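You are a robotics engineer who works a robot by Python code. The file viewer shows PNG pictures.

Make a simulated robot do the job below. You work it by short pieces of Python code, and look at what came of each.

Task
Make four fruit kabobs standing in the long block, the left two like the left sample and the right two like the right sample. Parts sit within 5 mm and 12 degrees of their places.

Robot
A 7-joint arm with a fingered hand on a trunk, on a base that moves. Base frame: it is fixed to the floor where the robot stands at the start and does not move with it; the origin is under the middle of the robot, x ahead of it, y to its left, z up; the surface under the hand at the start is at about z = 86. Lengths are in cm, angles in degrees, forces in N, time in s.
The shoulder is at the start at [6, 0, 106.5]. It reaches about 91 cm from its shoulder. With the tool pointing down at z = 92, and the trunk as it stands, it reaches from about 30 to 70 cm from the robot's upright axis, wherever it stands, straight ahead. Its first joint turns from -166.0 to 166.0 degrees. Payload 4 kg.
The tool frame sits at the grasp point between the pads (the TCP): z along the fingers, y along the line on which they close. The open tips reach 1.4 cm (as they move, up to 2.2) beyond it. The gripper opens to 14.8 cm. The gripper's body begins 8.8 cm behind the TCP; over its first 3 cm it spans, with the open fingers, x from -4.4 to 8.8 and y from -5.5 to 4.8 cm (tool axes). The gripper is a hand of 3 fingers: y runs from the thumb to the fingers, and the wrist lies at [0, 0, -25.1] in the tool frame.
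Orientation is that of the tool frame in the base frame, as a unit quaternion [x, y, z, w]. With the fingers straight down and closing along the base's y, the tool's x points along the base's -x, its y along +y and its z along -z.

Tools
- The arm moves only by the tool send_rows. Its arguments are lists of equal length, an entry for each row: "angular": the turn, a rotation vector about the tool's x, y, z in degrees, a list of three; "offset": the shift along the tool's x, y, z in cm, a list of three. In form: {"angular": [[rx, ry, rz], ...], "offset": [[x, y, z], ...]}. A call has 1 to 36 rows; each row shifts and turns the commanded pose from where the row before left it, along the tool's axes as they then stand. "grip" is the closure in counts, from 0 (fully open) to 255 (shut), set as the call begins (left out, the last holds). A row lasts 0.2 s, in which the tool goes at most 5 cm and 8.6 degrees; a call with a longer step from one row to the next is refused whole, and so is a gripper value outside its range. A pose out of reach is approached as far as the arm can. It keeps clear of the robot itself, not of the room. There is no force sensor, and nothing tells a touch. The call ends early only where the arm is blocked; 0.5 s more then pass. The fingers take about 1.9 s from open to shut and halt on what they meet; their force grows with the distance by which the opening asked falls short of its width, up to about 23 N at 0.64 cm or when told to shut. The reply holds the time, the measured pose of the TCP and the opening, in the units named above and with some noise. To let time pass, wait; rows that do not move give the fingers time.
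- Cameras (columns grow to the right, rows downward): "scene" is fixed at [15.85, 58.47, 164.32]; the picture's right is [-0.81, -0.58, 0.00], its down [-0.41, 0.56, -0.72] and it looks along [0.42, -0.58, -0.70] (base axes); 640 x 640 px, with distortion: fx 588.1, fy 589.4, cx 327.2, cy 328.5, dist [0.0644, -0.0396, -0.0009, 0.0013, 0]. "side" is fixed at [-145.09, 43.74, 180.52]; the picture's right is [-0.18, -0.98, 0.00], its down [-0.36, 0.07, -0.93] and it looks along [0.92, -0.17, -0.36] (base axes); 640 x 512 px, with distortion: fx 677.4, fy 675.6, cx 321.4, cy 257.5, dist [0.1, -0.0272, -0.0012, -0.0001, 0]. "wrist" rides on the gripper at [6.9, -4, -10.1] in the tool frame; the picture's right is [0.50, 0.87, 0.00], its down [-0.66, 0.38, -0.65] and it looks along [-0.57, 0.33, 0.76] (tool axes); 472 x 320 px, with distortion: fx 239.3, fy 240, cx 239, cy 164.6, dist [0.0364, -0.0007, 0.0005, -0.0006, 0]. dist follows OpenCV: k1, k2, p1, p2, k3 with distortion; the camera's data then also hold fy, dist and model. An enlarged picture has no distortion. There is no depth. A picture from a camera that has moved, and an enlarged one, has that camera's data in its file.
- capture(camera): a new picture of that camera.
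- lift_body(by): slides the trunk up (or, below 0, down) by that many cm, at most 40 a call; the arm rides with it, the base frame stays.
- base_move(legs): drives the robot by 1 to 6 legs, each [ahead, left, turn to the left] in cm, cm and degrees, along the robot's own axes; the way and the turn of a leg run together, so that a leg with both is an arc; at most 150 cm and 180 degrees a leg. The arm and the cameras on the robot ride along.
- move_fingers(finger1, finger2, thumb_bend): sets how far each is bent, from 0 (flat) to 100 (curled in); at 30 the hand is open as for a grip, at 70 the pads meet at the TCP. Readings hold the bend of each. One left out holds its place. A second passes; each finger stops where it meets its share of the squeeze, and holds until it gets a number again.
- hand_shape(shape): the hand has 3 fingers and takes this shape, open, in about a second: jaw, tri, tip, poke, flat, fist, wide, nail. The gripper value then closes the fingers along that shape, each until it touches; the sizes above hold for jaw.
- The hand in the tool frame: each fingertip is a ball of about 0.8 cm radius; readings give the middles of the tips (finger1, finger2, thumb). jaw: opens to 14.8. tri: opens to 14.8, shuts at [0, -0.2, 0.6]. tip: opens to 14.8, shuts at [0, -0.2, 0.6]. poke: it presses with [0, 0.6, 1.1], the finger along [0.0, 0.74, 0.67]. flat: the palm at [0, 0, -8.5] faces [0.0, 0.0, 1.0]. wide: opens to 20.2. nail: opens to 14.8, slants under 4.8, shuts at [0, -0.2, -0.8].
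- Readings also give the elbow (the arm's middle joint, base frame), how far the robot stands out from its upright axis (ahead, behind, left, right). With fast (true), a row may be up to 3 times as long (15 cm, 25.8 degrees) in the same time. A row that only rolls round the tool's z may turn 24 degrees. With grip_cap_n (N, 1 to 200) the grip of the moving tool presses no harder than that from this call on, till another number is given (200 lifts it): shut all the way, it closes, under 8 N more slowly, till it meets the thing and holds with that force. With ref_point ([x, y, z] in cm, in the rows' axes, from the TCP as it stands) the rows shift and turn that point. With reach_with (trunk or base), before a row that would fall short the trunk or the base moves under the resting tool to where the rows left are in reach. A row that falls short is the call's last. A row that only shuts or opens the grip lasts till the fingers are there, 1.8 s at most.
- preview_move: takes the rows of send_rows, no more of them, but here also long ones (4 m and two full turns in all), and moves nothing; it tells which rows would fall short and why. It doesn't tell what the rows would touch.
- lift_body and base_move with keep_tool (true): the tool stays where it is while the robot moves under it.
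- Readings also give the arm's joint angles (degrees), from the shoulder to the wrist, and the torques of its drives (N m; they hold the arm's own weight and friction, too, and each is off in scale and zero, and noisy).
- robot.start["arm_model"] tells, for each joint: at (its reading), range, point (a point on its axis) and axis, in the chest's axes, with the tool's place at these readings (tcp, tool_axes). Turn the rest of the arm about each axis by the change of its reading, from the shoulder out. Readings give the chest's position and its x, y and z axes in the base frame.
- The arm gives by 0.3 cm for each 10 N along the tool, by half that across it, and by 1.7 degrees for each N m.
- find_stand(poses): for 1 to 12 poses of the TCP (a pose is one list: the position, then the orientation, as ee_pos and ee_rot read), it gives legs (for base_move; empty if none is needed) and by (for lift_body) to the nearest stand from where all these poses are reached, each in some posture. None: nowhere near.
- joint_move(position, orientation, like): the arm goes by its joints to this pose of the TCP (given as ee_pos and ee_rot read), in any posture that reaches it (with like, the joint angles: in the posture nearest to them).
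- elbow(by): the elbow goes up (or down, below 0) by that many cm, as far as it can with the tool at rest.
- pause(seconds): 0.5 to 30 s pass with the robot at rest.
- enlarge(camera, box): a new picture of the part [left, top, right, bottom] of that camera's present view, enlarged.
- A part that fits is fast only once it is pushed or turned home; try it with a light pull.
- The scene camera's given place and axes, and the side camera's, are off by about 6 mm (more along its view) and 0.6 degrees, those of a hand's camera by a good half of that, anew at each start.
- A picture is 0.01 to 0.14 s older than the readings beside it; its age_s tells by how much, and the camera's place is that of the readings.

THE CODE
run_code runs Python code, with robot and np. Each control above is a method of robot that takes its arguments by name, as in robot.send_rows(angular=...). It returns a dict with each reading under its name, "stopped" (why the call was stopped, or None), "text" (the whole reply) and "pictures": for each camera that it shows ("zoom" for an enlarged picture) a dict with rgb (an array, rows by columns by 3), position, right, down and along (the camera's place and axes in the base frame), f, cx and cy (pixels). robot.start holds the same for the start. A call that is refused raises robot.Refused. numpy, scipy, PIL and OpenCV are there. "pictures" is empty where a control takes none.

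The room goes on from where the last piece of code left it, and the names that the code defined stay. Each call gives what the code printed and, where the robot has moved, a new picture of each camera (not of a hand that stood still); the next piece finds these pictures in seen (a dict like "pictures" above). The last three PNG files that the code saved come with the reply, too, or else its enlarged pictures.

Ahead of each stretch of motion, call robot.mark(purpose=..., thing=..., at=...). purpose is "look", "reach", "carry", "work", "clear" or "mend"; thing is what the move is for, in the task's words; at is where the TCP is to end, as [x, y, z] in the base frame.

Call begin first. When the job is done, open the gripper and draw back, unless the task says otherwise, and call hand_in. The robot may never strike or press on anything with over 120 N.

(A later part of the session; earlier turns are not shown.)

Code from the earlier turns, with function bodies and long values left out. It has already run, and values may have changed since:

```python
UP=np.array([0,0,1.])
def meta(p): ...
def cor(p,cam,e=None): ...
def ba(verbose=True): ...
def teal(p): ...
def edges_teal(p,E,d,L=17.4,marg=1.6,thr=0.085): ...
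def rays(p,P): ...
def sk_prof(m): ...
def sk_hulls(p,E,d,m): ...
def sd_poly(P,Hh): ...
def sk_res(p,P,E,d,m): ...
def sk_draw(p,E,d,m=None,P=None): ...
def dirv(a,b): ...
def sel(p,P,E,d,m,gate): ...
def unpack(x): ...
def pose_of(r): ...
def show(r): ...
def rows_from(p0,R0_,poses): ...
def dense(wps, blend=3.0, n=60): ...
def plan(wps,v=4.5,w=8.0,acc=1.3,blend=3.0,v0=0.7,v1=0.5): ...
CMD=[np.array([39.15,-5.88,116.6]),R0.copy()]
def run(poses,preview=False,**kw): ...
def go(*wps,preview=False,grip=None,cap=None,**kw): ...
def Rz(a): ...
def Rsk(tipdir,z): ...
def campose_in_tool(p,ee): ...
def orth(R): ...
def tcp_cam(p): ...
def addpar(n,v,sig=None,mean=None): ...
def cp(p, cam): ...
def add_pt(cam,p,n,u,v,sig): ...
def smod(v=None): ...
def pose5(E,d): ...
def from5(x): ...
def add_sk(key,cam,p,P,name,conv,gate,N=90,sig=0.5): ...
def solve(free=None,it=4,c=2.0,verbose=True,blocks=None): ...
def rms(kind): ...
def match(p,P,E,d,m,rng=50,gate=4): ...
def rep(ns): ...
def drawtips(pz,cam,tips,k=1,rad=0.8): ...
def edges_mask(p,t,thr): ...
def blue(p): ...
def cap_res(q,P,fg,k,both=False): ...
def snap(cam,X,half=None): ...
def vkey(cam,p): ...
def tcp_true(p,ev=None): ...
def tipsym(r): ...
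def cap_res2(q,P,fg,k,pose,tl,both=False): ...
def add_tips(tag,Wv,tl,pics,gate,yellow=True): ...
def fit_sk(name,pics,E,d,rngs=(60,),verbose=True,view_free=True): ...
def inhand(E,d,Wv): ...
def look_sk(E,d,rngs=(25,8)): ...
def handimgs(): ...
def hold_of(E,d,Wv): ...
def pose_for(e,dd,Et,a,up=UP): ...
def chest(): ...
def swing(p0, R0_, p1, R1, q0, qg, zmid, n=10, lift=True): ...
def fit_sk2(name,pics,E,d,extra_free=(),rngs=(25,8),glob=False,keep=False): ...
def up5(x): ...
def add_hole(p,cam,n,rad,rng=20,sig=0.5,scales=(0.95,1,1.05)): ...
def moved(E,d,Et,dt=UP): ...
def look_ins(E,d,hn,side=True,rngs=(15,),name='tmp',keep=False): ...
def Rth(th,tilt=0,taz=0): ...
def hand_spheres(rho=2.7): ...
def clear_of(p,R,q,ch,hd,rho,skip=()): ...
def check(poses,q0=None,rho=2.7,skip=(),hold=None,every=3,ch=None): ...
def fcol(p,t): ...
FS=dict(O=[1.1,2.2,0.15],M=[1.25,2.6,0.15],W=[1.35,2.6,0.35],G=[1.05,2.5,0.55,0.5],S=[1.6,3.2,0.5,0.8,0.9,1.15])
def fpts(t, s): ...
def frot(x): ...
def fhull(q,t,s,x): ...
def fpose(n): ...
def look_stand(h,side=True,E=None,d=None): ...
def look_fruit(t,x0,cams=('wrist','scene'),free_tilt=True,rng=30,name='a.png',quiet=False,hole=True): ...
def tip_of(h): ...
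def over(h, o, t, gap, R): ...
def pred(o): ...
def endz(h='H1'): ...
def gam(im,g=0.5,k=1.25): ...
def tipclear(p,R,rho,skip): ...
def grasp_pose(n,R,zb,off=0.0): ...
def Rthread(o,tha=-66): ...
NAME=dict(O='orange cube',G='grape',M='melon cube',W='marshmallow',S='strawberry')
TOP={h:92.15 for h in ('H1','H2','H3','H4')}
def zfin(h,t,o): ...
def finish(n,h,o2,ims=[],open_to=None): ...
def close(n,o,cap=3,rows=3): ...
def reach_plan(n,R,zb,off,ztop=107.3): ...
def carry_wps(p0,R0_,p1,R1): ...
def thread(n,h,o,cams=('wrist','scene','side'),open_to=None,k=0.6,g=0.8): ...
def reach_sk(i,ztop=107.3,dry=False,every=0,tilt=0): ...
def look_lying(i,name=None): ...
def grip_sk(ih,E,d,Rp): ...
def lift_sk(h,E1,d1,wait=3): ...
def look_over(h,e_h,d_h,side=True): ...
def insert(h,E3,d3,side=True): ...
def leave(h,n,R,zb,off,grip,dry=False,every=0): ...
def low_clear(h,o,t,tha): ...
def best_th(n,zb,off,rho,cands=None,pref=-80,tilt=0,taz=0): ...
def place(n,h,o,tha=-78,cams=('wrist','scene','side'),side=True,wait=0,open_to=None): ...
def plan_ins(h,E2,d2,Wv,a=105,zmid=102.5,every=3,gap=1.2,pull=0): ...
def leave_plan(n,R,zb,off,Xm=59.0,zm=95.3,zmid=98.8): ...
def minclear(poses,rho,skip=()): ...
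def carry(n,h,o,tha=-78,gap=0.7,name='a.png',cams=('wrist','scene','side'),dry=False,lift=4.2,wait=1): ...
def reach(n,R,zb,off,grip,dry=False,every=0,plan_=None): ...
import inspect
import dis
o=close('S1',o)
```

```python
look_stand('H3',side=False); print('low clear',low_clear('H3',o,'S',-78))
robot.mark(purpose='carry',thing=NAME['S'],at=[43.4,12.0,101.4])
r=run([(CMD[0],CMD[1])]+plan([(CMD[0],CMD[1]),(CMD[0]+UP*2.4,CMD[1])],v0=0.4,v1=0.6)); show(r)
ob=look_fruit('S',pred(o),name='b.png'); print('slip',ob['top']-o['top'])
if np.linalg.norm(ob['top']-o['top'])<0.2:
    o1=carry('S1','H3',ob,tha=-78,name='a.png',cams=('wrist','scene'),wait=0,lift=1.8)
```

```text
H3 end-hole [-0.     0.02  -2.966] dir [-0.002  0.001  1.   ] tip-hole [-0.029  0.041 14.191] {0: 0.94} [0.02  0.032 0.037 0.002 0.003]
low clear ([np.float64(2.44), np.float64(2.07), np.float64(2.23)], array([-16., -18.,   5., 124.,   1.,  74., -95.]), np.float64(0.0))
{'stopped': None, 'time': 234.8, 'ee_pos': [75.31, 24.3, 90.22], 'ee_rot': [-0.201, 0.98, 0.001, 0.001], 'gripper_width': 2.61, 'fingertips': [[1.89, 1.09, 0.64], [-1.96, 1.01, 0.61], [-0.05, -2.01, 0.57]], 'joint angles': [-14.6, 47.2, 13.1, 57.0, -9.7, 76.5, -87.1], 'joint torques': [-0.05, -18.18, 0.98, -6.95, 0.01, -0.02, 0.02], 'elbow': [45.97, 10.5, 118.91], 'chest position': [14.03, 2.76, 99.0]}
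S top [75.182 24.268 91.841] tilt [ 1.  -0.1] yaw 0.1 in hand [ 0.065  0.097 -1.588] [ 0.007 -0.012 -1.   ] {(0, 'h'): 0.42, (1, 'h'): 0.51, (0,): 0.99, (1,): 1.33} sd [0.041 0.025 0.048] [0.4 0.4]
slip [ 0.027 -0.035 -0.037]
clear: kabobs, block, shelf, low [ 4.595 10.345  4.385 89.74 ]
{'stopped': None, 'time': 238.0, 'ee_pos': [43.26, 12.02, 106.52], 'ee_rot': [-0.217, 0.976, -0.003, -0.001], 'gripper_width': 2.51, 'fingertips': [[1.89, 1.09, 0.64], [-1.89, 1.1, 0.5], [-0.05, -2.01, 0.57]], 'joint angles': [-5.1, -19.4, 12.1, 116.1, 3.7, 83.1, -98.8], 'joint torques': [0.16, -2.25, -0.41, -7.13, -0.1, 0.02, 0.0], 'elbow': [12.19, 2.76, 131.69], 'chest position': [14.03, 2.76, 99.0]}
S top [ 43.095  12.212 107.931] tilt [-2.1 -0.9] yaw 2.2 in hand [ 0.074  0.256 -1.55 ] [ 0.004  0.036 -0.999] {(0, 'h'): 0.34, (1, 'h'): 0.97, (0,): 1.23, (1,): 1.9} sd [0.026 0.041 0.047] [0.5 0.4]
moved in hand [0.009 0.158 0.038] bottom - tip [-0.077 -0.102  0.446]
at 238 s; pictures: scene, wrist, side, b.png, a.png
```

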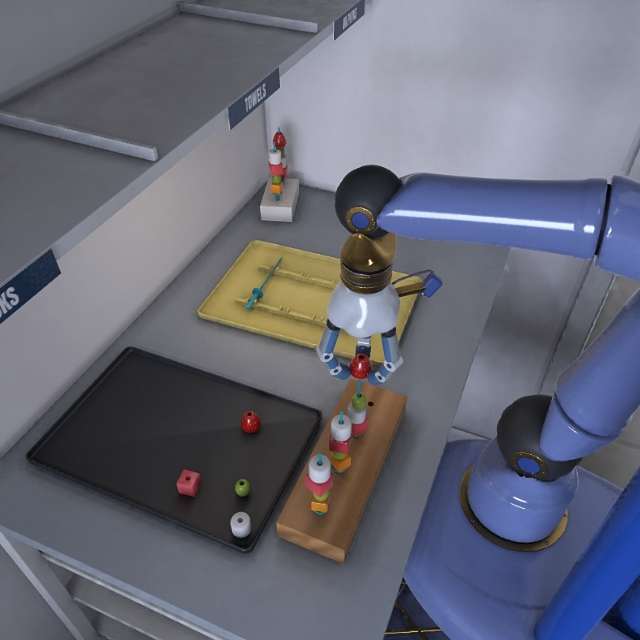

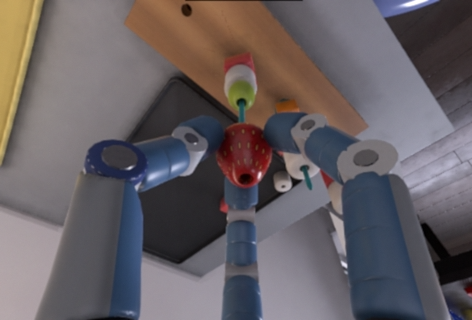

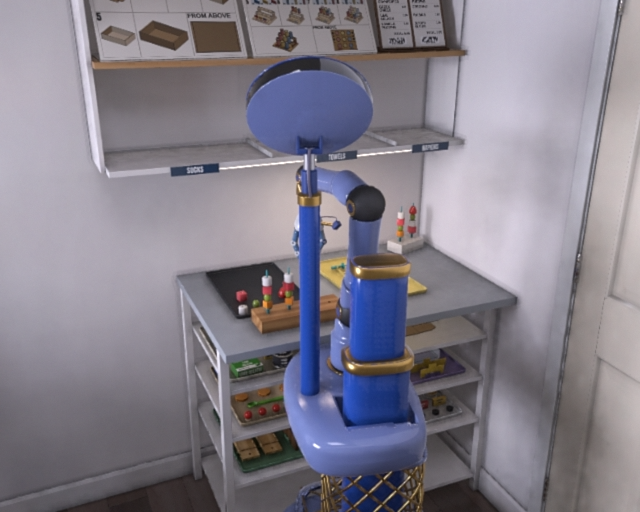

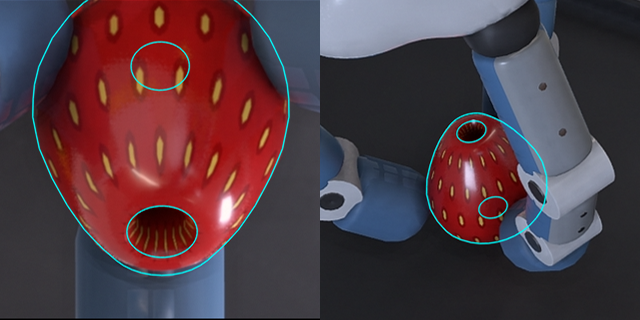

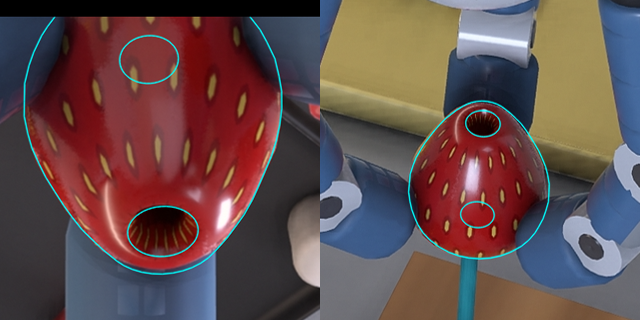

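```python
o,ok=thread('S1','H3',o1,cams=('wrist','scene'),open_to=174)
print(ok,TOP)
```

```text
after 3 cm: slip 0.10 tilt 0.7 top-tip [-0.04  0.16] in hand [ 0.004  0.246 -1.483] true-cmd [-0.127 -0.013  0.136] stopped None
{'stopped': None, 'time': 241.8, 'ee_pos': [43.56, 12.12, 101.54], 'ee_rot': [-0.217, 0.976, 0.005, -0.005], 'gripper_width': 4.52, 'fingertips': [[2.7, 1.6, 0.52], [-2.7, 1.55, 0.64], [0.08, -3.19, 0.56]], 'joint angles': [-5.6, -18.0, 11.7, 123.8, 4.4, 74.4, -99.4], 'joint torques': [0.1, -2.88, -0.49, -6.71, -0.03, -0.04, -0.02], 'elbow': [13.2, 2.96, 131.96], 'chest position': [14.03, 2.76, 99.0]}
rests with its top at 103.06 (expected 103.00) off axis [-0.038  0.102] tilt [-0.917 -1.381]
True {'H1': 101.89999999999999, 'H2': 101.92999999999999, 'H3': 103.0, 'H4': 92.15}
at 242 s; pictures: scene, wrist, side, a.png
```

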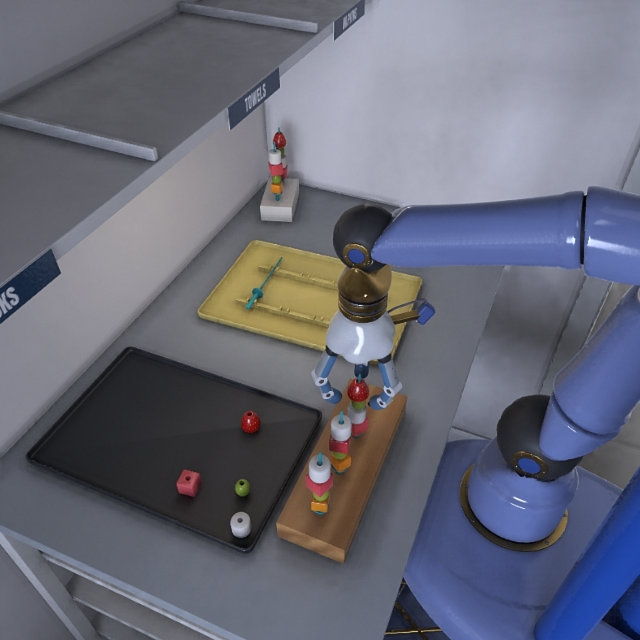

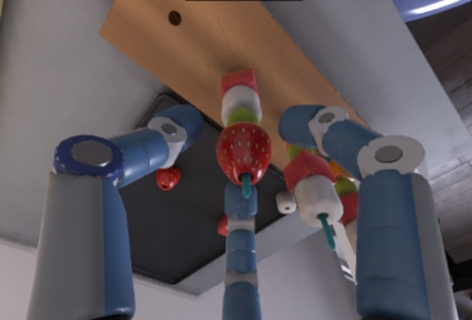

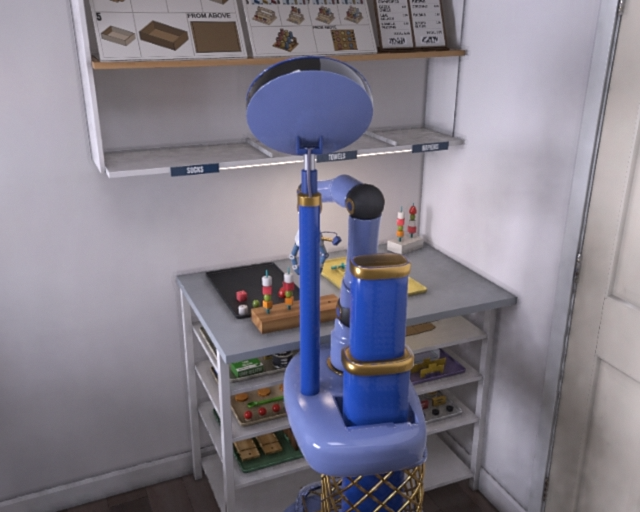

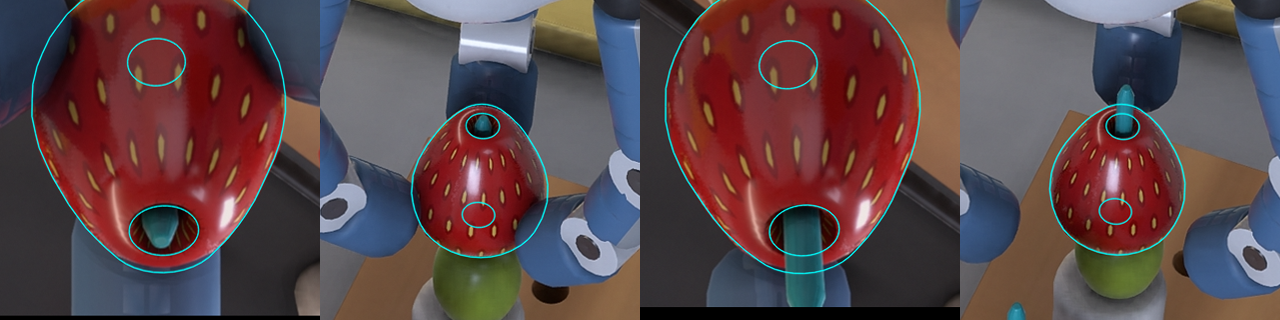

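```python
out=reach_sk(3,dry=True,every=2)
```

```text
0 [ 45.1   1.8 102.8] skewers -0.2 block 11.2 shelf 18.5 low 101.3  [  -5.  -18.   12.  122.    4.   77. -100.] 0.0
2 [ 46.2   0.7 107.8] skewers 2.2 block 16.1 shelf 17.4 low 106.2  [  -3.  -17.   12.  112.    4.   85. -102.] 0.0
4 [ 52.1  -5.1 105.8] skewers 6.0 block 14.2 shelf 11.5 low 104.3  [   6.   -7.   12.  106.    2.   81. -115.] 0.0
6 [ 57.7 -10.6 101.8] skewers 11.9 block 11.5 shelf 6.2 low 100.3  [  11.    5.   12.  101.   -1.   74. -124.] 0.0
8 [ 63.4 -16.2  98.1] skewers 14.7 block 13.4 shelf 2.9 low 96.6  [  15.   18.   12.   91.   -4.   72. -132.] 0.0
10 [ 69.5 -22.2  95.9] skewers 12.0 block 15.9 shelf 3.1 low 94.4  [  17.   33.   12.   72.   -6.   76. -138.] 0.0
12 [ 75.2 -27.9  93.6] skewers 8.8 block 13.3 shelf 5.4 low 92.1  [  17.   51.   12.   43.   -9.   86. -144.] 0.0
14 [ 76.3 -28.9  89.3] skewers 8.1 block 12.4 shelf 9.5 low 87.8  [  17.   56.   12.   43.  -10.   82. -144.] 0.0
15 [ 76.3 -28.9  88.4] skewers 8.1 block 12.4 shelf 10.1 low 86.9  [  17.   56.   12.   44.  -10.   81. -144.] 0.0
n 16 min clear: skewers -0.2 block 11.2 shelf 2.3 low 86.9 ik err 0.00
[  17.   56.   12.   44.  -10.   81. -144.]
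every row is in reach
fingertips at the last pose, as now bent (base frame): [[77.8, -11.4, 87.8], [81.6, -7.6, 87.8], [83.2, -12.9, 87.8]]
at 242 s; pictures: scene, wrist, side
```

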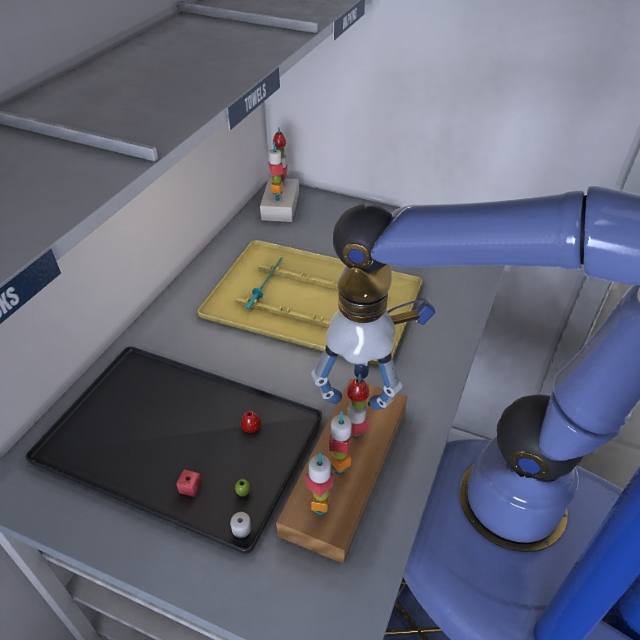

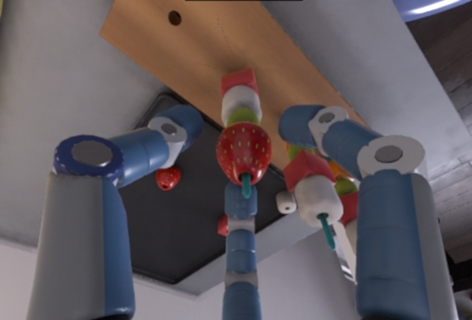

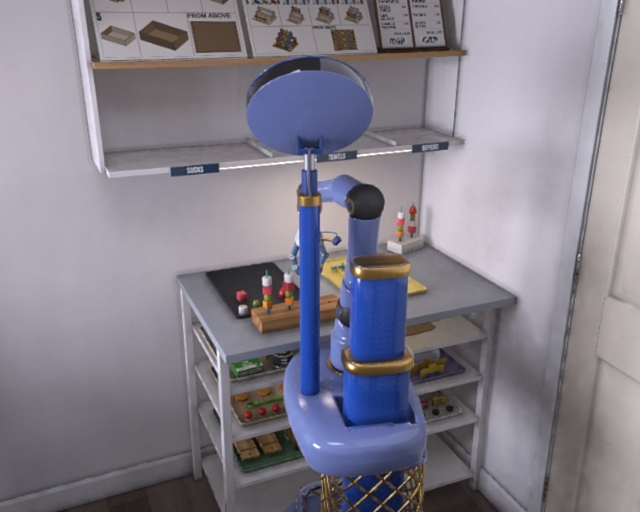

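```python
src=inspect.getsource(reach_sk).replace("def reach_sk(i,ztop=107.3,dry=False,every=0,tilt=0):","def reach_sk2(i,ztop=107.3,dry=False,every=0,tilt=0,zm=96.0,fm=0.5):").replace("m=top+(pg-top)*0.55; m[2]=98.5","m=top+(pg-top)*fm; m[2]=zm")
exec(src)
out=reach_sk2(3,dry=True,every=1)
```

```text
0 [ 45.1   1.8 102.8] skewers -0.2 block 11.2 shelf 18.5 low 101.3  [  -5.  -18.   12.  122.    4.   77. -100.] 0.0
1 [ 45.1   1.8 105.3] skewers 1.5 block 13.6 shelf 18.5 low 103.7  [  -5.  -19.   12.  118.    4.   81. -100.] 0.0
2 [ 46.3   0.6 107.8] skewers 2.1 block 16.2 shelf 17.3 low 106.3  [  -2.  -17.   12.  112.    4.   85. -103.] 0.0
3 [ 49.4  -2.4 107.5] skewers 3.6 block 15.9 shelf 14.2 low 105.9  [   3.  -12.   12.  108.    3.   84. -109.] 0.0
4 [ 52.  -5. 105.] skewers 5.7 block 13.4 shelf 11.6 low 103.5  [   6.   -7.   12.  108.    2.   79. -115.] 0.0
5 [ 54.6  -7.6 102.3] skewers 7.6 block 11.0 shelf 9.1 low 100.8  [   8.   -1.   12.  107.    1.   74. -120.] 0.0
6 [ 57.2 -10.1  99.7] skewers 10.3 block 9.3 shelf 7.3 low 98.1  [  11.    5.   12.  105.   -1.   70. -124.] 0.0
7 [ 59.7 -12.6  97. ] skewers 14.0 block 9.0 shelf 6.3 low 95.5  [  12.   11.   12.  102.   -2.   67. -128.] 0.0
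8 [ 62.7 -15.6  95.7] skewers 14.7 block 11.3 shelf 5.2 low 94.2  [  14.   18.   12.   95.   -4.   67. -132.] 0.0
9 [ 65.9 -18.7  95.3] skewers 14.1 block 15.1 shelf 4.1 low 93.7  [  16.   25.   12.   86.   -5.   70. -135.] 0.0
10 [ 69.1 -21.8  94.8] skewers 12.1 block 15.9 shelf 4.2 low 93.3  [  17.   32.   12.   75.   -6.   74. -138.] 0.0
11 [ 72.3 -24.9  94.3] skewers 11.2 block 15.0 shelf 4.4 low 92.8  [  17.   41.   12.   61.   -8.   79. -141.] 0.0
12 [ 75.1 -27.8  93.6] skewers 8.9 block 13.4 shelf 5.4 low 92.1  [  17.   51.   12.   44.   -9.   86. -144.] 0.0
13 [ 76.2 -28.8  91.2] skewers 8.0 block 12.4 shelf 7.8 low 89.7  [  17.   56.   12.   39.  -10.   86. -145.] 0.0
14 [ 76.3 -28.9  89.3] skewers 8.1 block 12.4 shelf 9.5 low 87.8  [  17.   56.   12.   43.  -10.   82. -144.] 0.0
15 [ 76.3 -28.9  88.4] skewers 8.1 block 12.4 shelf 10.1 low 86.9  [  17.   56.   12.   44.  -10.   81. -144.] 0.0
n 16 min clear: skewers -0.2 block 9.0 shelf 4.1 low 86.9 ik err 0.00
[  17.   56.   12.   44.  -10.   81. -144.]
every row is in reach
fingertips at the last pose, as now bent (base frame): [[77.8, -11.5, 87.8], [81.6, -7.6, 87.8], [83.2, -12.9, 87.8]]
at 242 s; pictures: scene, wrist, side
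```

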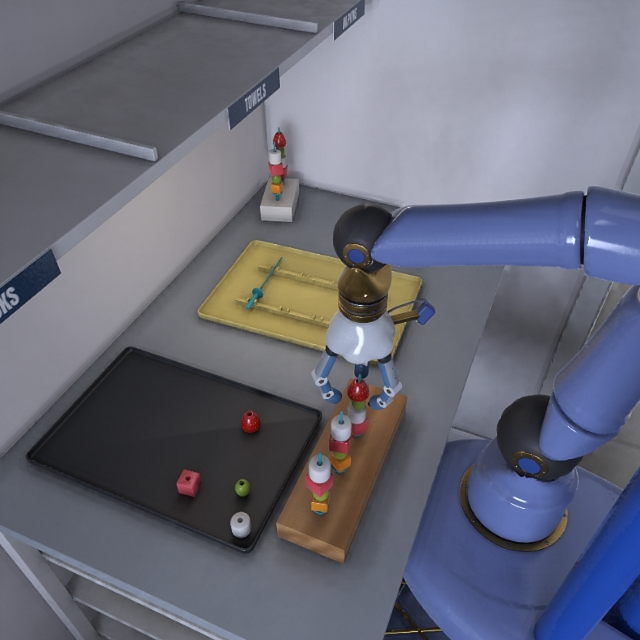

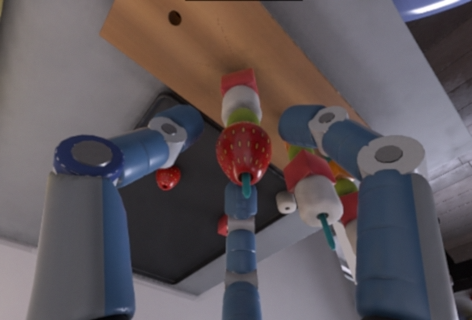

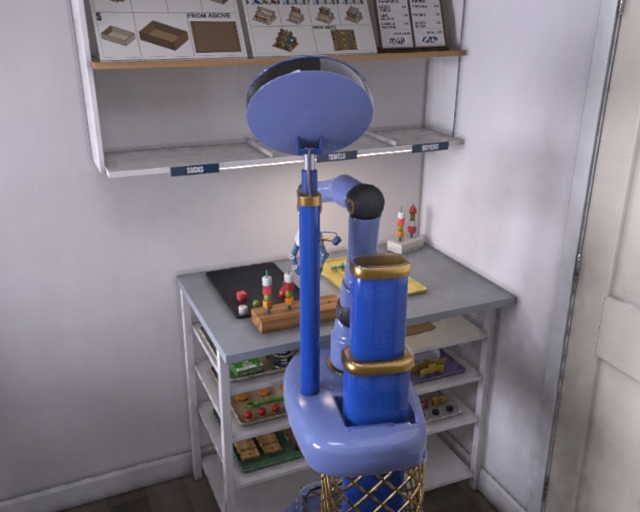

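```python
out=reach_sk2(3)
E,d,Rp=out; ih=look_lying(3)
```

```text
n 16 min clear: skewers -0.2 block 9.0 shelf 4.1 low 86.9 ik err 0.00
[  17.   56.   12.   44.  -10.   81. -144.]
{'stopped': None, 'time': 245.9, 'ee_pos': [80.9, -10.55, 88.26], 'ee_rot': [-0.388, 0.922, 0.001, 0.0], 'gripper_width': 2.53, 'fingertips': [[1.65, 0.98, 0.61], [-1.79, 1.04, 0.54], [-0.05, -2.09, 0.62]], 'joint angles': [12.5, 55.4, -0.4, 44.0, 0.5, 80.6, -148.3], 'joint torques': [0.04, -20.26, 0.1, -6.72, -0.02, -0.12, 0.02], 'elbow': [49.13, -3.78, 114.97], 'chest position': [14.05, 2.75, 99.0]}
{'s': np.float64(9.28), 'lat': np.float64(0.44), 'z': np.float64(0.45), 'yaw': np.float64(-0.1), 'pitch': np.float64(-0.2)} {0: 2.22, 1: 1.67, 2: 1.37} [ 0.021 -0.088  0.03  -0.005 -0.033  0.106]
at 246 s; pictures: scene, wrist, side, a.png
```

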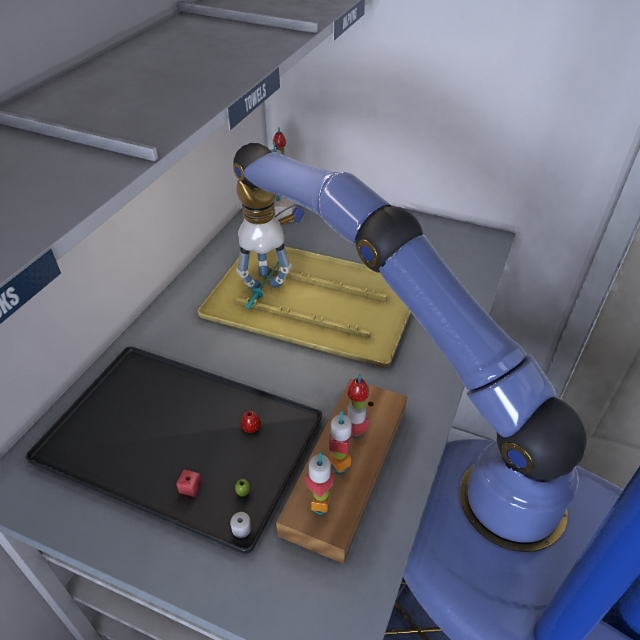

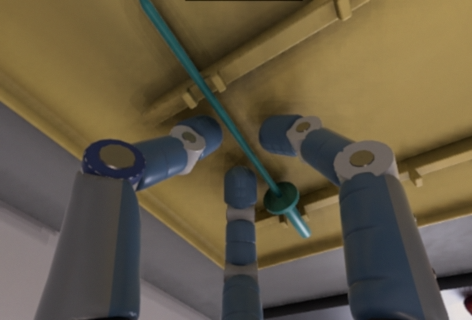

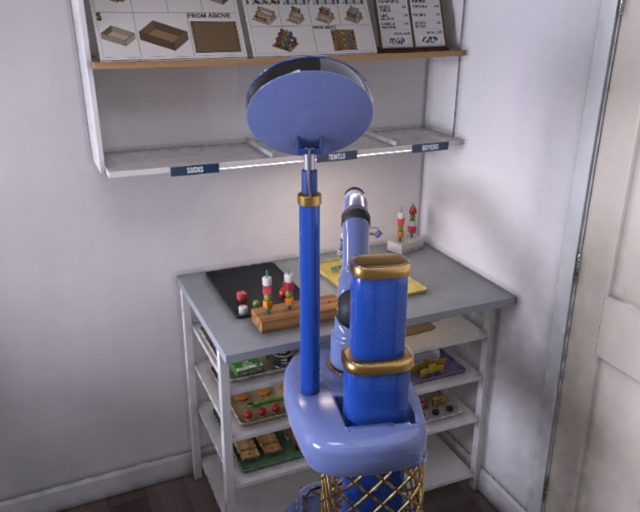

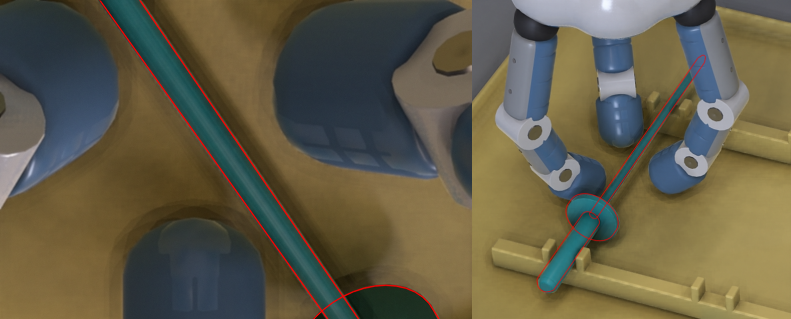

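```python
E1,d1,Wv,pics=grip_sk(ih,E,d,Rp)
```

```text
248.9 [70.0, 63.0, 63.0] [[0.67, 0.45, 0.43], [-1.79, 1.04, 0.54], [-0.05, -2.09, 0.62]]
tmp [78.136 -1.695 87.854 -1.302  0.   ] [0.006 0.013 0.015 0.001 0.002] {('tmp', 0): 1.8, ('tmp', 1): 2.03, ('tmp', 2): 1.16, ('tmp', 3): 3.2}
{'s': np.float64(9.31), 'lat': np.float64(-0.08), 'z': np.float64(0.53), 'yaw': np.float64(0.2), 'pitch': np.float64(-0.2)}
at 249 s; pictures: scene, wrist, side, a.png, b.png
```

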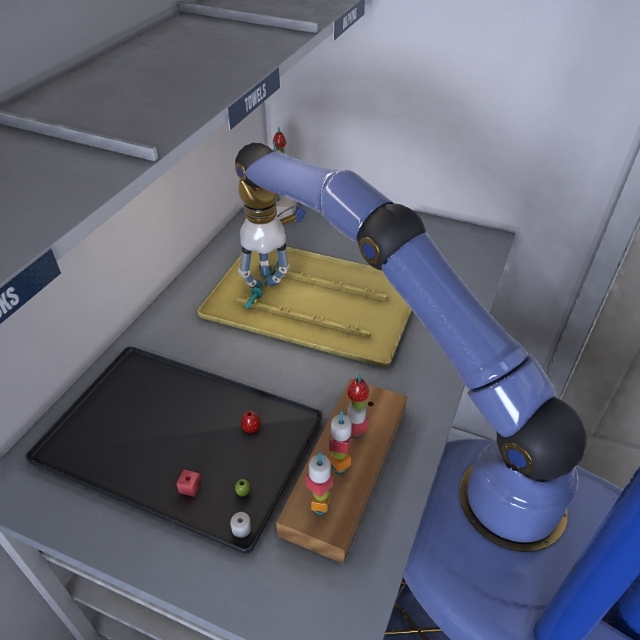

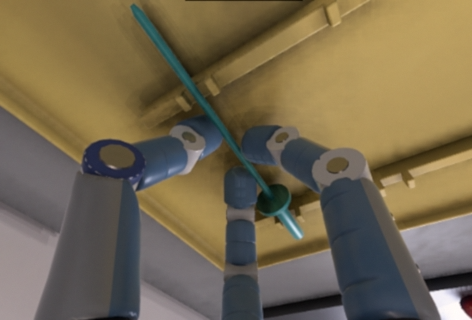

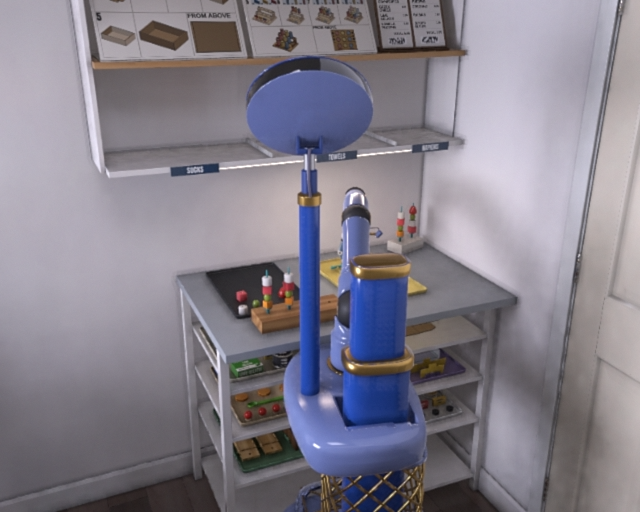

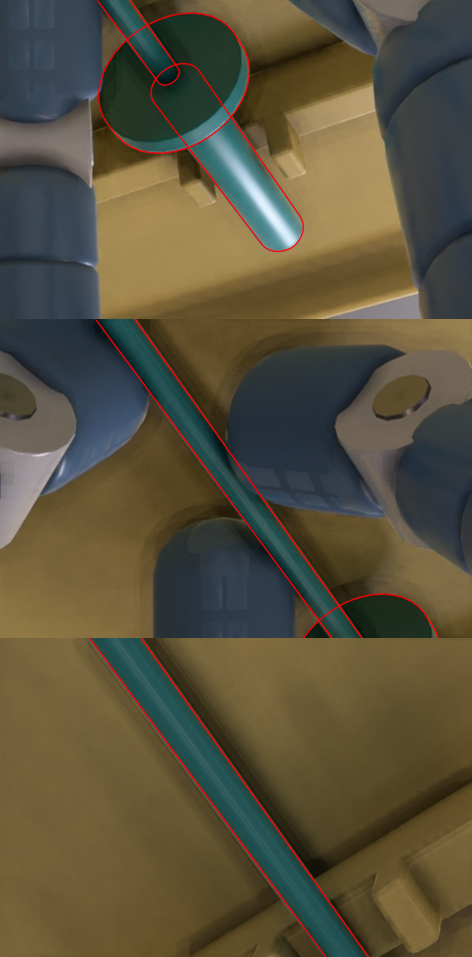

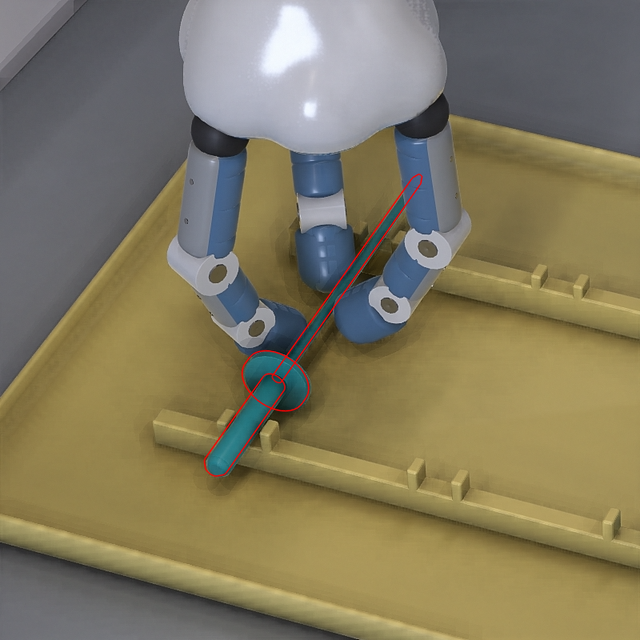

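```python
E2,d2,Wv,pics=lift_sk('H4',E1,d1)
poses,e_h,d_h=plan_ins('H4',E2,d2,Wv,a=92,every=2,pull=6,zmid=100.5)
```

```text
{'stopped': None, 'time': 250.5, 'ee_pos': [80.45, -10.81, 90.63], 'ee_rot': [-0.387, 0.922, 0.0, 0.0], 'gripper_width': 0.98, 'fingertips': [[0.47, 0.36, 0.4], [-1.93, 0.93, 0.59], [-0.05, -2.09, 0.62]], 'joint angles': [12.8, 54.0, -0.3, 42.9, 0.3, 83.1, -148.5], 'joint torques': [-0.14, -19.49, 0.19, -6.77, -0.07, -0.05, 0.02], 'elbow': [48.68, -3.72, 116.06], 'chest position': [14.03, 2.76, 99.0]}
tmp [78.283 -1.705 89.904 -1.319  0.009] [0.006 0.011 0.014 0.001 0.002] {('tmp', 0): 1.58, ('tmp', 1): 1.29, ('tmp', 2): 0.53, ('tmp', 3): 1.18}
{'s': np.float64(9.27), 'lat': np.float64(-0.22), 'z': np.float64(0.55), 'yaw': np.float64(1.4), 'pitch': np.float64(-0.6)}
0 [ 75.7 -28.9  91.8] skewers 8.0 block 12.6 shelf 7.2 low 90.3 end [ 75.8 -19.6  91.2] tip [ 76.  -36.7  91.4] [  13.   54.   -0.   41.    0.   85. -148.] 0.0
2 [ 70.8 -27.6  93.9] skewers 10.6 block 14.4 shelf 5.2 low 92.2 end [ 72.5 -18.5  93.9] tip [ 69.6 -35.3  92.8] [  15.   46.   -0.   53.    3.   87. -140.] 0.0
4 [ 65.7 -25.8  95.5] skewers 11.6 block 15.3 shelf 4.2 low 93.5 end [ 69.6 -17.4  96.1] tip [ 62.6 -32.9  94. ] [  18.   40.   -0.   62.    6.   91. -129.] 0.0
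6 [ 61.9 -23.9  96.9] skewers 12.2 block 15.7 shelf 4.1 low 94.8 end [ 67.8 -16.7  97.5] tip [ 57.1 -29.9  95.3] [  20.   36.   -0.   67.   10.   96. -117.] 0.0
8 [ 58.8 -22.   98.2] skewers 12.7 block 14.7 shelf 5.0 low 96.0 end [ 66.2 -16.3  98.4] tip [ 52.6 -26.6  96.9] [  22.   34.   -0.   71.   14.  101. -105.] 0.0
10 [ 56.2 -19.9  99.3] skewers 13.1 block 13.3 shelf 6.5 low 97.2 end [ 64.6 -16.   98.6] tip [ 49.  -23.   98.9] [ 24.  32.  -0.  76.  17. 105. -92.] 0.0
12 [ 53.9 -17.8 100.3] skewers 13.5 block 12.1 shelf 8.6 low 97.9 end [ 62.7 -15.6  98.2] tip [ 46.3 -19.4 101. ] [ 25.  30.  -0.  81.  21. 108. -80.] 0.0
14 [ 52.  -15.7 101.1] skewers 13.8 block 10.8 shelf 11.1 low 98.3 end [ 60.5 -14.9  97.5] tip [ 44.4 -16.  103.3] [ 27.  29.  -0.  86.  25. 111. -67.] 0.0
16 [ 50.3 -13.6 101.8] skewers 12.4 block 9.7 shelf 13.9 low 98.3 end [ 57.9 -13.9  96.5] tip [ 43.4 -12.8 105.5] [ 28.  27.  -0.  92.  29. 113. -55.] 0.0
18 [ 48.8 -11.5 102.4] skewers 10.4 block 9.0 shelf 17.2 low 97.9 end [ 55.  -12.4  95.5] tip [ 43.  -10.1 107.5] [ 30.  26.  -0.  99.  33. 114. -42.] 0.0
20 [ 47.5  -9.5 102.8] skewers 8.2 block 8.3 shelf 20.8 low 97.7 end [ 51.8 -10.4  94.7] tip [ 43.3  -7.9 109.2] [ 31.  25.  -0. 106.  38. 115. -31.] 0.0
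22 [ 46.3  -7.5 103.1] skewers 6.4 block 7.6 shelf 23.4 low 97.6 end [48.5 -8.  94.1] tip [ 43.9  -6.2 110.4] [ 33.  24.   0. 113.  41. 115. -19.] 0.0
24 [ 45.3  -5.7 103.1] skewers 4.5 block 7.4 shelf 24.4 low 97.5 end [45.5 -5.4 93.8] tip [ 44.7  -5.  110.9] [ 35.  25.   0. 120.  45. 115. -10.] 0.0
26 [ 45.1  -5.4 100.6] skewers 4.1 block 5.0 shelf 26.5 low 95.1 end [44.9 -4.8 91.3] tip [ 44.9  -4.8 108.4] [ 35.  28.   0. 122.  44. 112. -11.] 0.0
27 [45.1 -5.4 96.1] skewers 4.1 block 0.5 shelf 27.3 low 90.6 end [44.9 -4.8 86.8] tip [ 44.9  -4.8 103.9] [ 35.  35.   0. 122.  42. 107. -16.] 0.0
n 28 min clear: skewers 4.1 block 0.5 shelf 4.0 low 90.3 ik err 0.00
skewer to kabobs 6.8
every row is in reach
fingertips at the last pose, as now bent (base frame): [[45.6, 5.7, 96.1], [43.9, 5.4, 94.4], [44.0, 5.5, 97.9]]
at 250 s; pictures: scene, wrist, side, a.png, b.png
```

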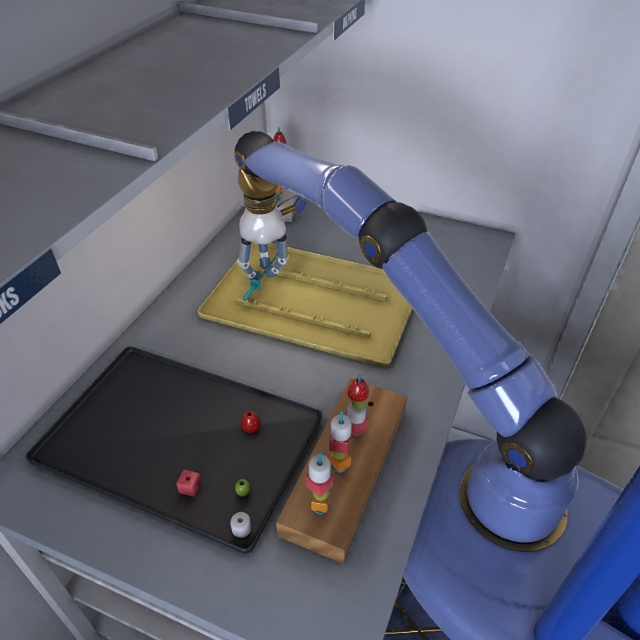

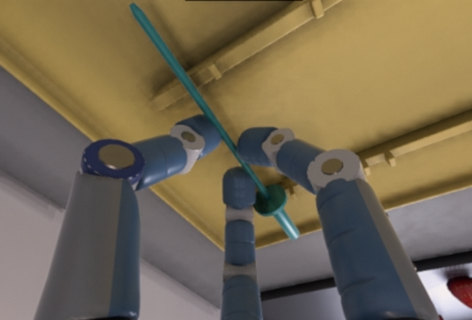

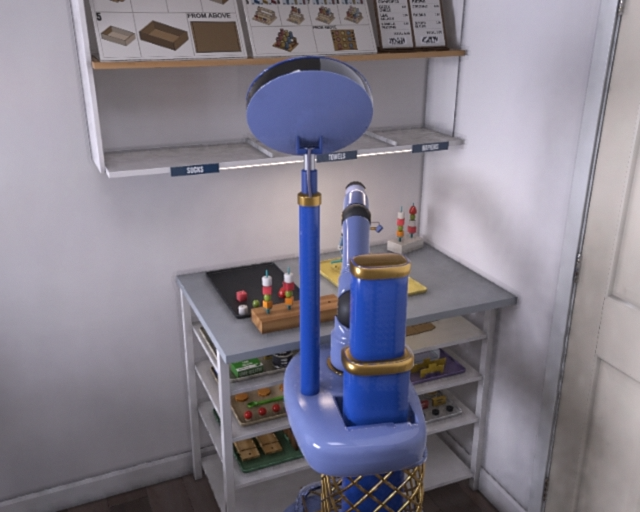

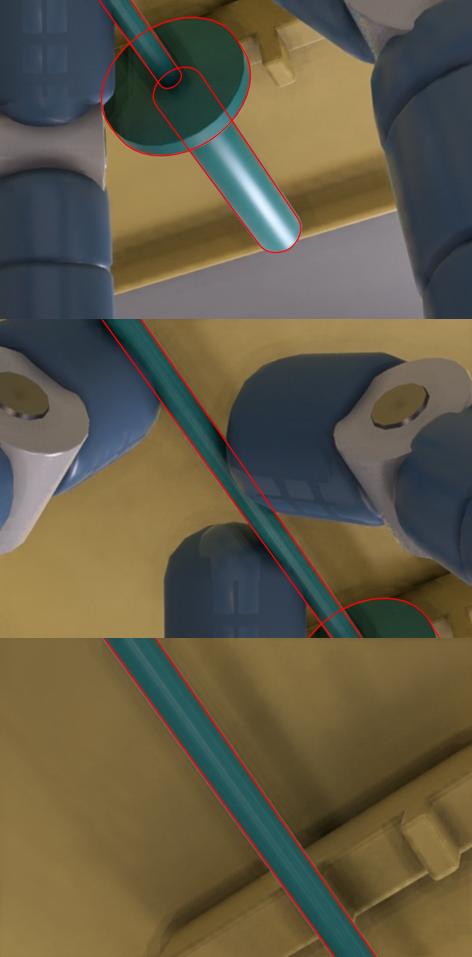

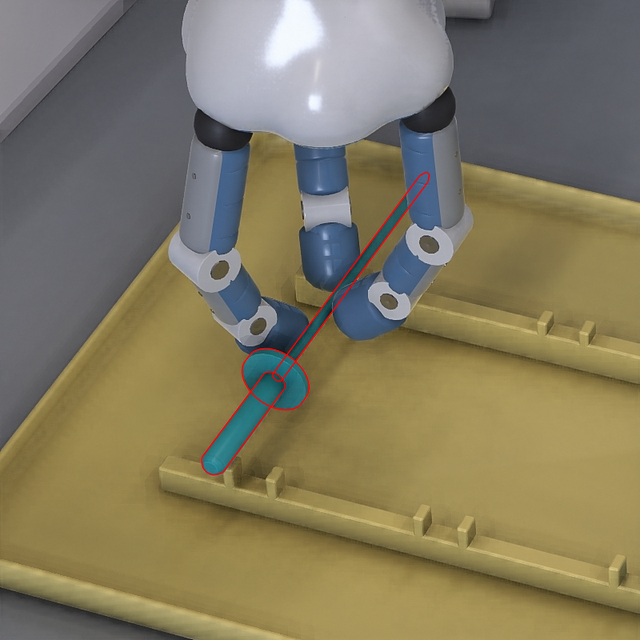

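```python
poses,e_h,d_h=plan_ins('H4',E2,d2,Wv,a=90,every=9,pull=6,zmid=100.5)
if poses is not None:
    r=run(poses); show(r)
    E3,d3,Wv=look_over('H4',e_h,d_h,side=False)
```

```text
0 [ 75.7 -28.9  91.8] skewers 8.0 block 12.6 shelf 7.2 low 90.3 end [ 75.8 -19.6  91.2] tip [ 76.1 -36.7  91.3] [  13.   54.   -0.   41.    0.   85. -148.] 0.0
9 [ 57.9 -21.4  98.5] skewers 12.9 block 14.2 shelf 5.5 low 96.4 end [ 65.7 -16.3  98.5] tip [ 51.3 -25.4  97.5] [  23.   33.   -0.   73.   15.  102. -101.] 0.0
18 [ 49.2 -12.3 102.2] skewers 11.1 block 9.3 shelf 16.5 low 98.0 end [ 56.  -13.1  95.9] tip [ 43.  -10.9 106.9] [ 30.  26.  -0.  97.  33. 113. -46.] 0.0
27 [ 45.1  -5.4 100.6] skewers 4.0 block 5.0 shelf 26.7 low 95.1 end [44.9 -4.8 91.3] tip [ 44.9  -4.8 108.4] [ 35.  27.  -0. 123.  45. 111. -11.] 0.0
28 [45.1 -5.4 96.1] skewers 4.0 block 0.5 shelf 27.6 low 90.6 end [44.9 -4.8 86.8] tip [ 44.9  -4.8 103.9] [ 35.  34.  -0. 123.  43. 107. -16.] 0.0
n 29 min clear: skewers 4.0 block 0.5 shelf 4.1 low 90.3 ik err 0.00
skewer to kabobs 6.8
every row is in reach
fingertips at the last pose, as now bent (base frame): [[45.6, 5.6, 96.1], [43.9, 5.4, 94.4], [43.9, 5.5, 97.9]]
{'stopped': None, 'time': 256.4, 'ee_pos': [45.15, 4.95, 100.5], 'ee_rot': [-0.657, -0.269, -0.114, 0.695], 'gripper_width': 0.97, 'fingertips': [[0.47, 0.36, 0.4], [-1.93, 0.93, 0.59], [-0.05, -2.09, 0.62]], 'joint angles': [32.6, 27.6, -4.0, 123.1, 45.2, 112.6, -12.6], 'joint torques': [-0.28, -12.27, -0.24, -3.59, 0.28, 0.84, -0.02], 'elbow': [35.75, -7.58, 127.43], 'chest position': [14.04, 2.74, 98.96]}
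{0: 1.88, 1: 1.48, 2: 1.78, 3: 1.24} view err [ 0.112  0.003 -0.1   -0.021  0.133 -0.045]
{'s': np.float64(9.33), 'lat': np.float64(-0.23), 'z': np.float64(0.53), 'yaw': np.float64(1.5), 'pitch': np.float64(-1.4)}
end - hole [-0.112  0.162  1.118] dir [ 0.001 -0.015  1.   ] sd [0.011 0.016 0.013 0.001 0.002]
at 256 s; pictures: scene, wrist, side, b.png, a.png
```

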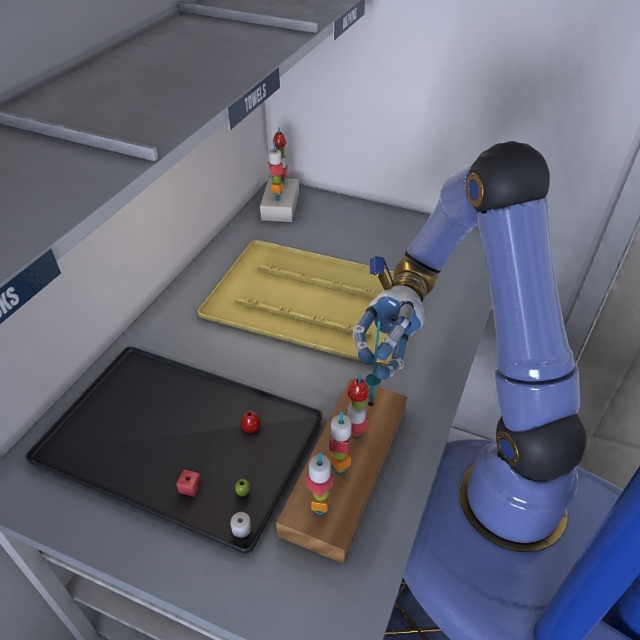

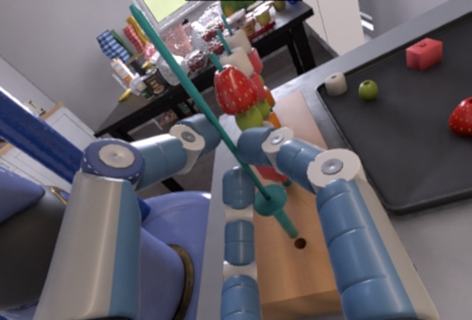

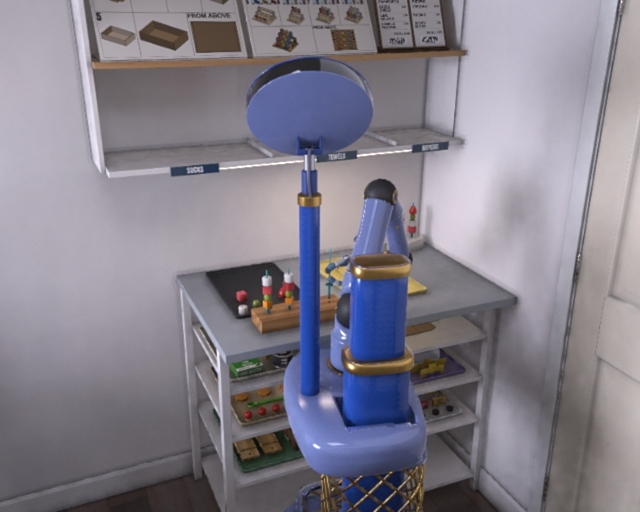

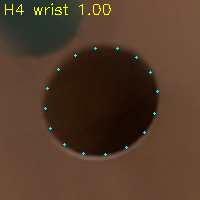

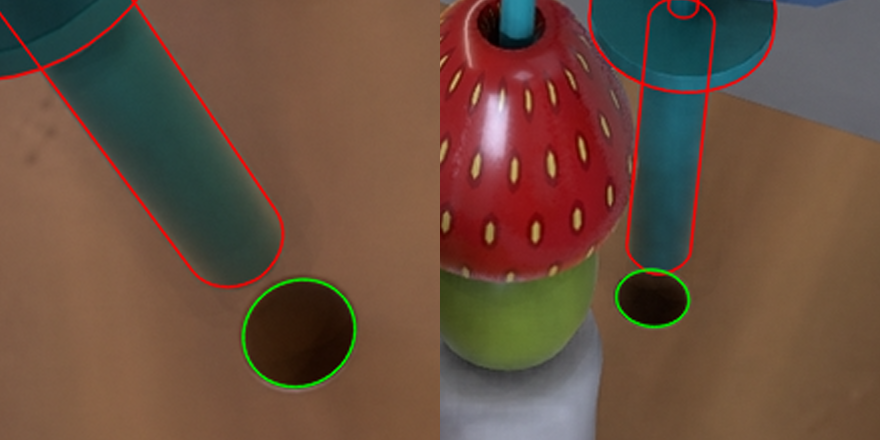

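```python
E5,d5,ok=insert('H4',E3,d3,side=False); print(ok)
```

```text
{0: 1.44, 1: 1.49, 2: 1.88, 3: 1.41} view err [ 0.1   -0.063  0.007  0.034  0.071 -0.   ]
{'s': np.float64(9.35), 'lat': np.float64(-0.23), 'z': np.float64(0.53), 'yaw': np.float64(1.6), 'pitch': np.float64(-1.6)}
end - hole [0.014 0.021 0.131] dir [ 0.005 -0.009  1.   ] sd [0.024 0.042 0.051 0.002 0.004]
{'stopped': None, 'time': 259.3, 'ee_pos': [45.15, 5.11, 96.4], 'ee_rot': [-0.662, -0.269, -0.111, 0.691], 'gripper_width': 0.98, 'fingertips': [[0.47, 0.36, 0.4], [-1.93, 0.93, 0.59], [-0.05, -2.09, 0.62]], 'joint angles': [32.5, 33.4, -3.9, 122.8, 44.0, 108.0, -16.6], 'joint torques': [-0.17, -12.68, -0.11, -2.81, 0.24, 0.8, 0.01], 'elbow': [37.91, -8.94, 124.77], 'chest position': [14.04, 2.74, 98.96]}
{0: 1.91, 1: 1.29, 2: 2.51, 3: 1.35} view err [ 0.027 -0.014 -0.024 -0.013  0.021  0.019]
{'s': np.float64(9.33), 'lat': np.float64(-0.25), 'z': np.float64(0.56), 'yaw': np.float64(1.7), 'pitch': np.float64(-1.4)}
end - hole [ 0.001  0.099 -2.945] dir [ 0.006 -0.004  1.   ] sd [0.025 0.043 0.052 0.002 0.003]
True
at 259 s; pictures: scene, wrist, side, a.png
```

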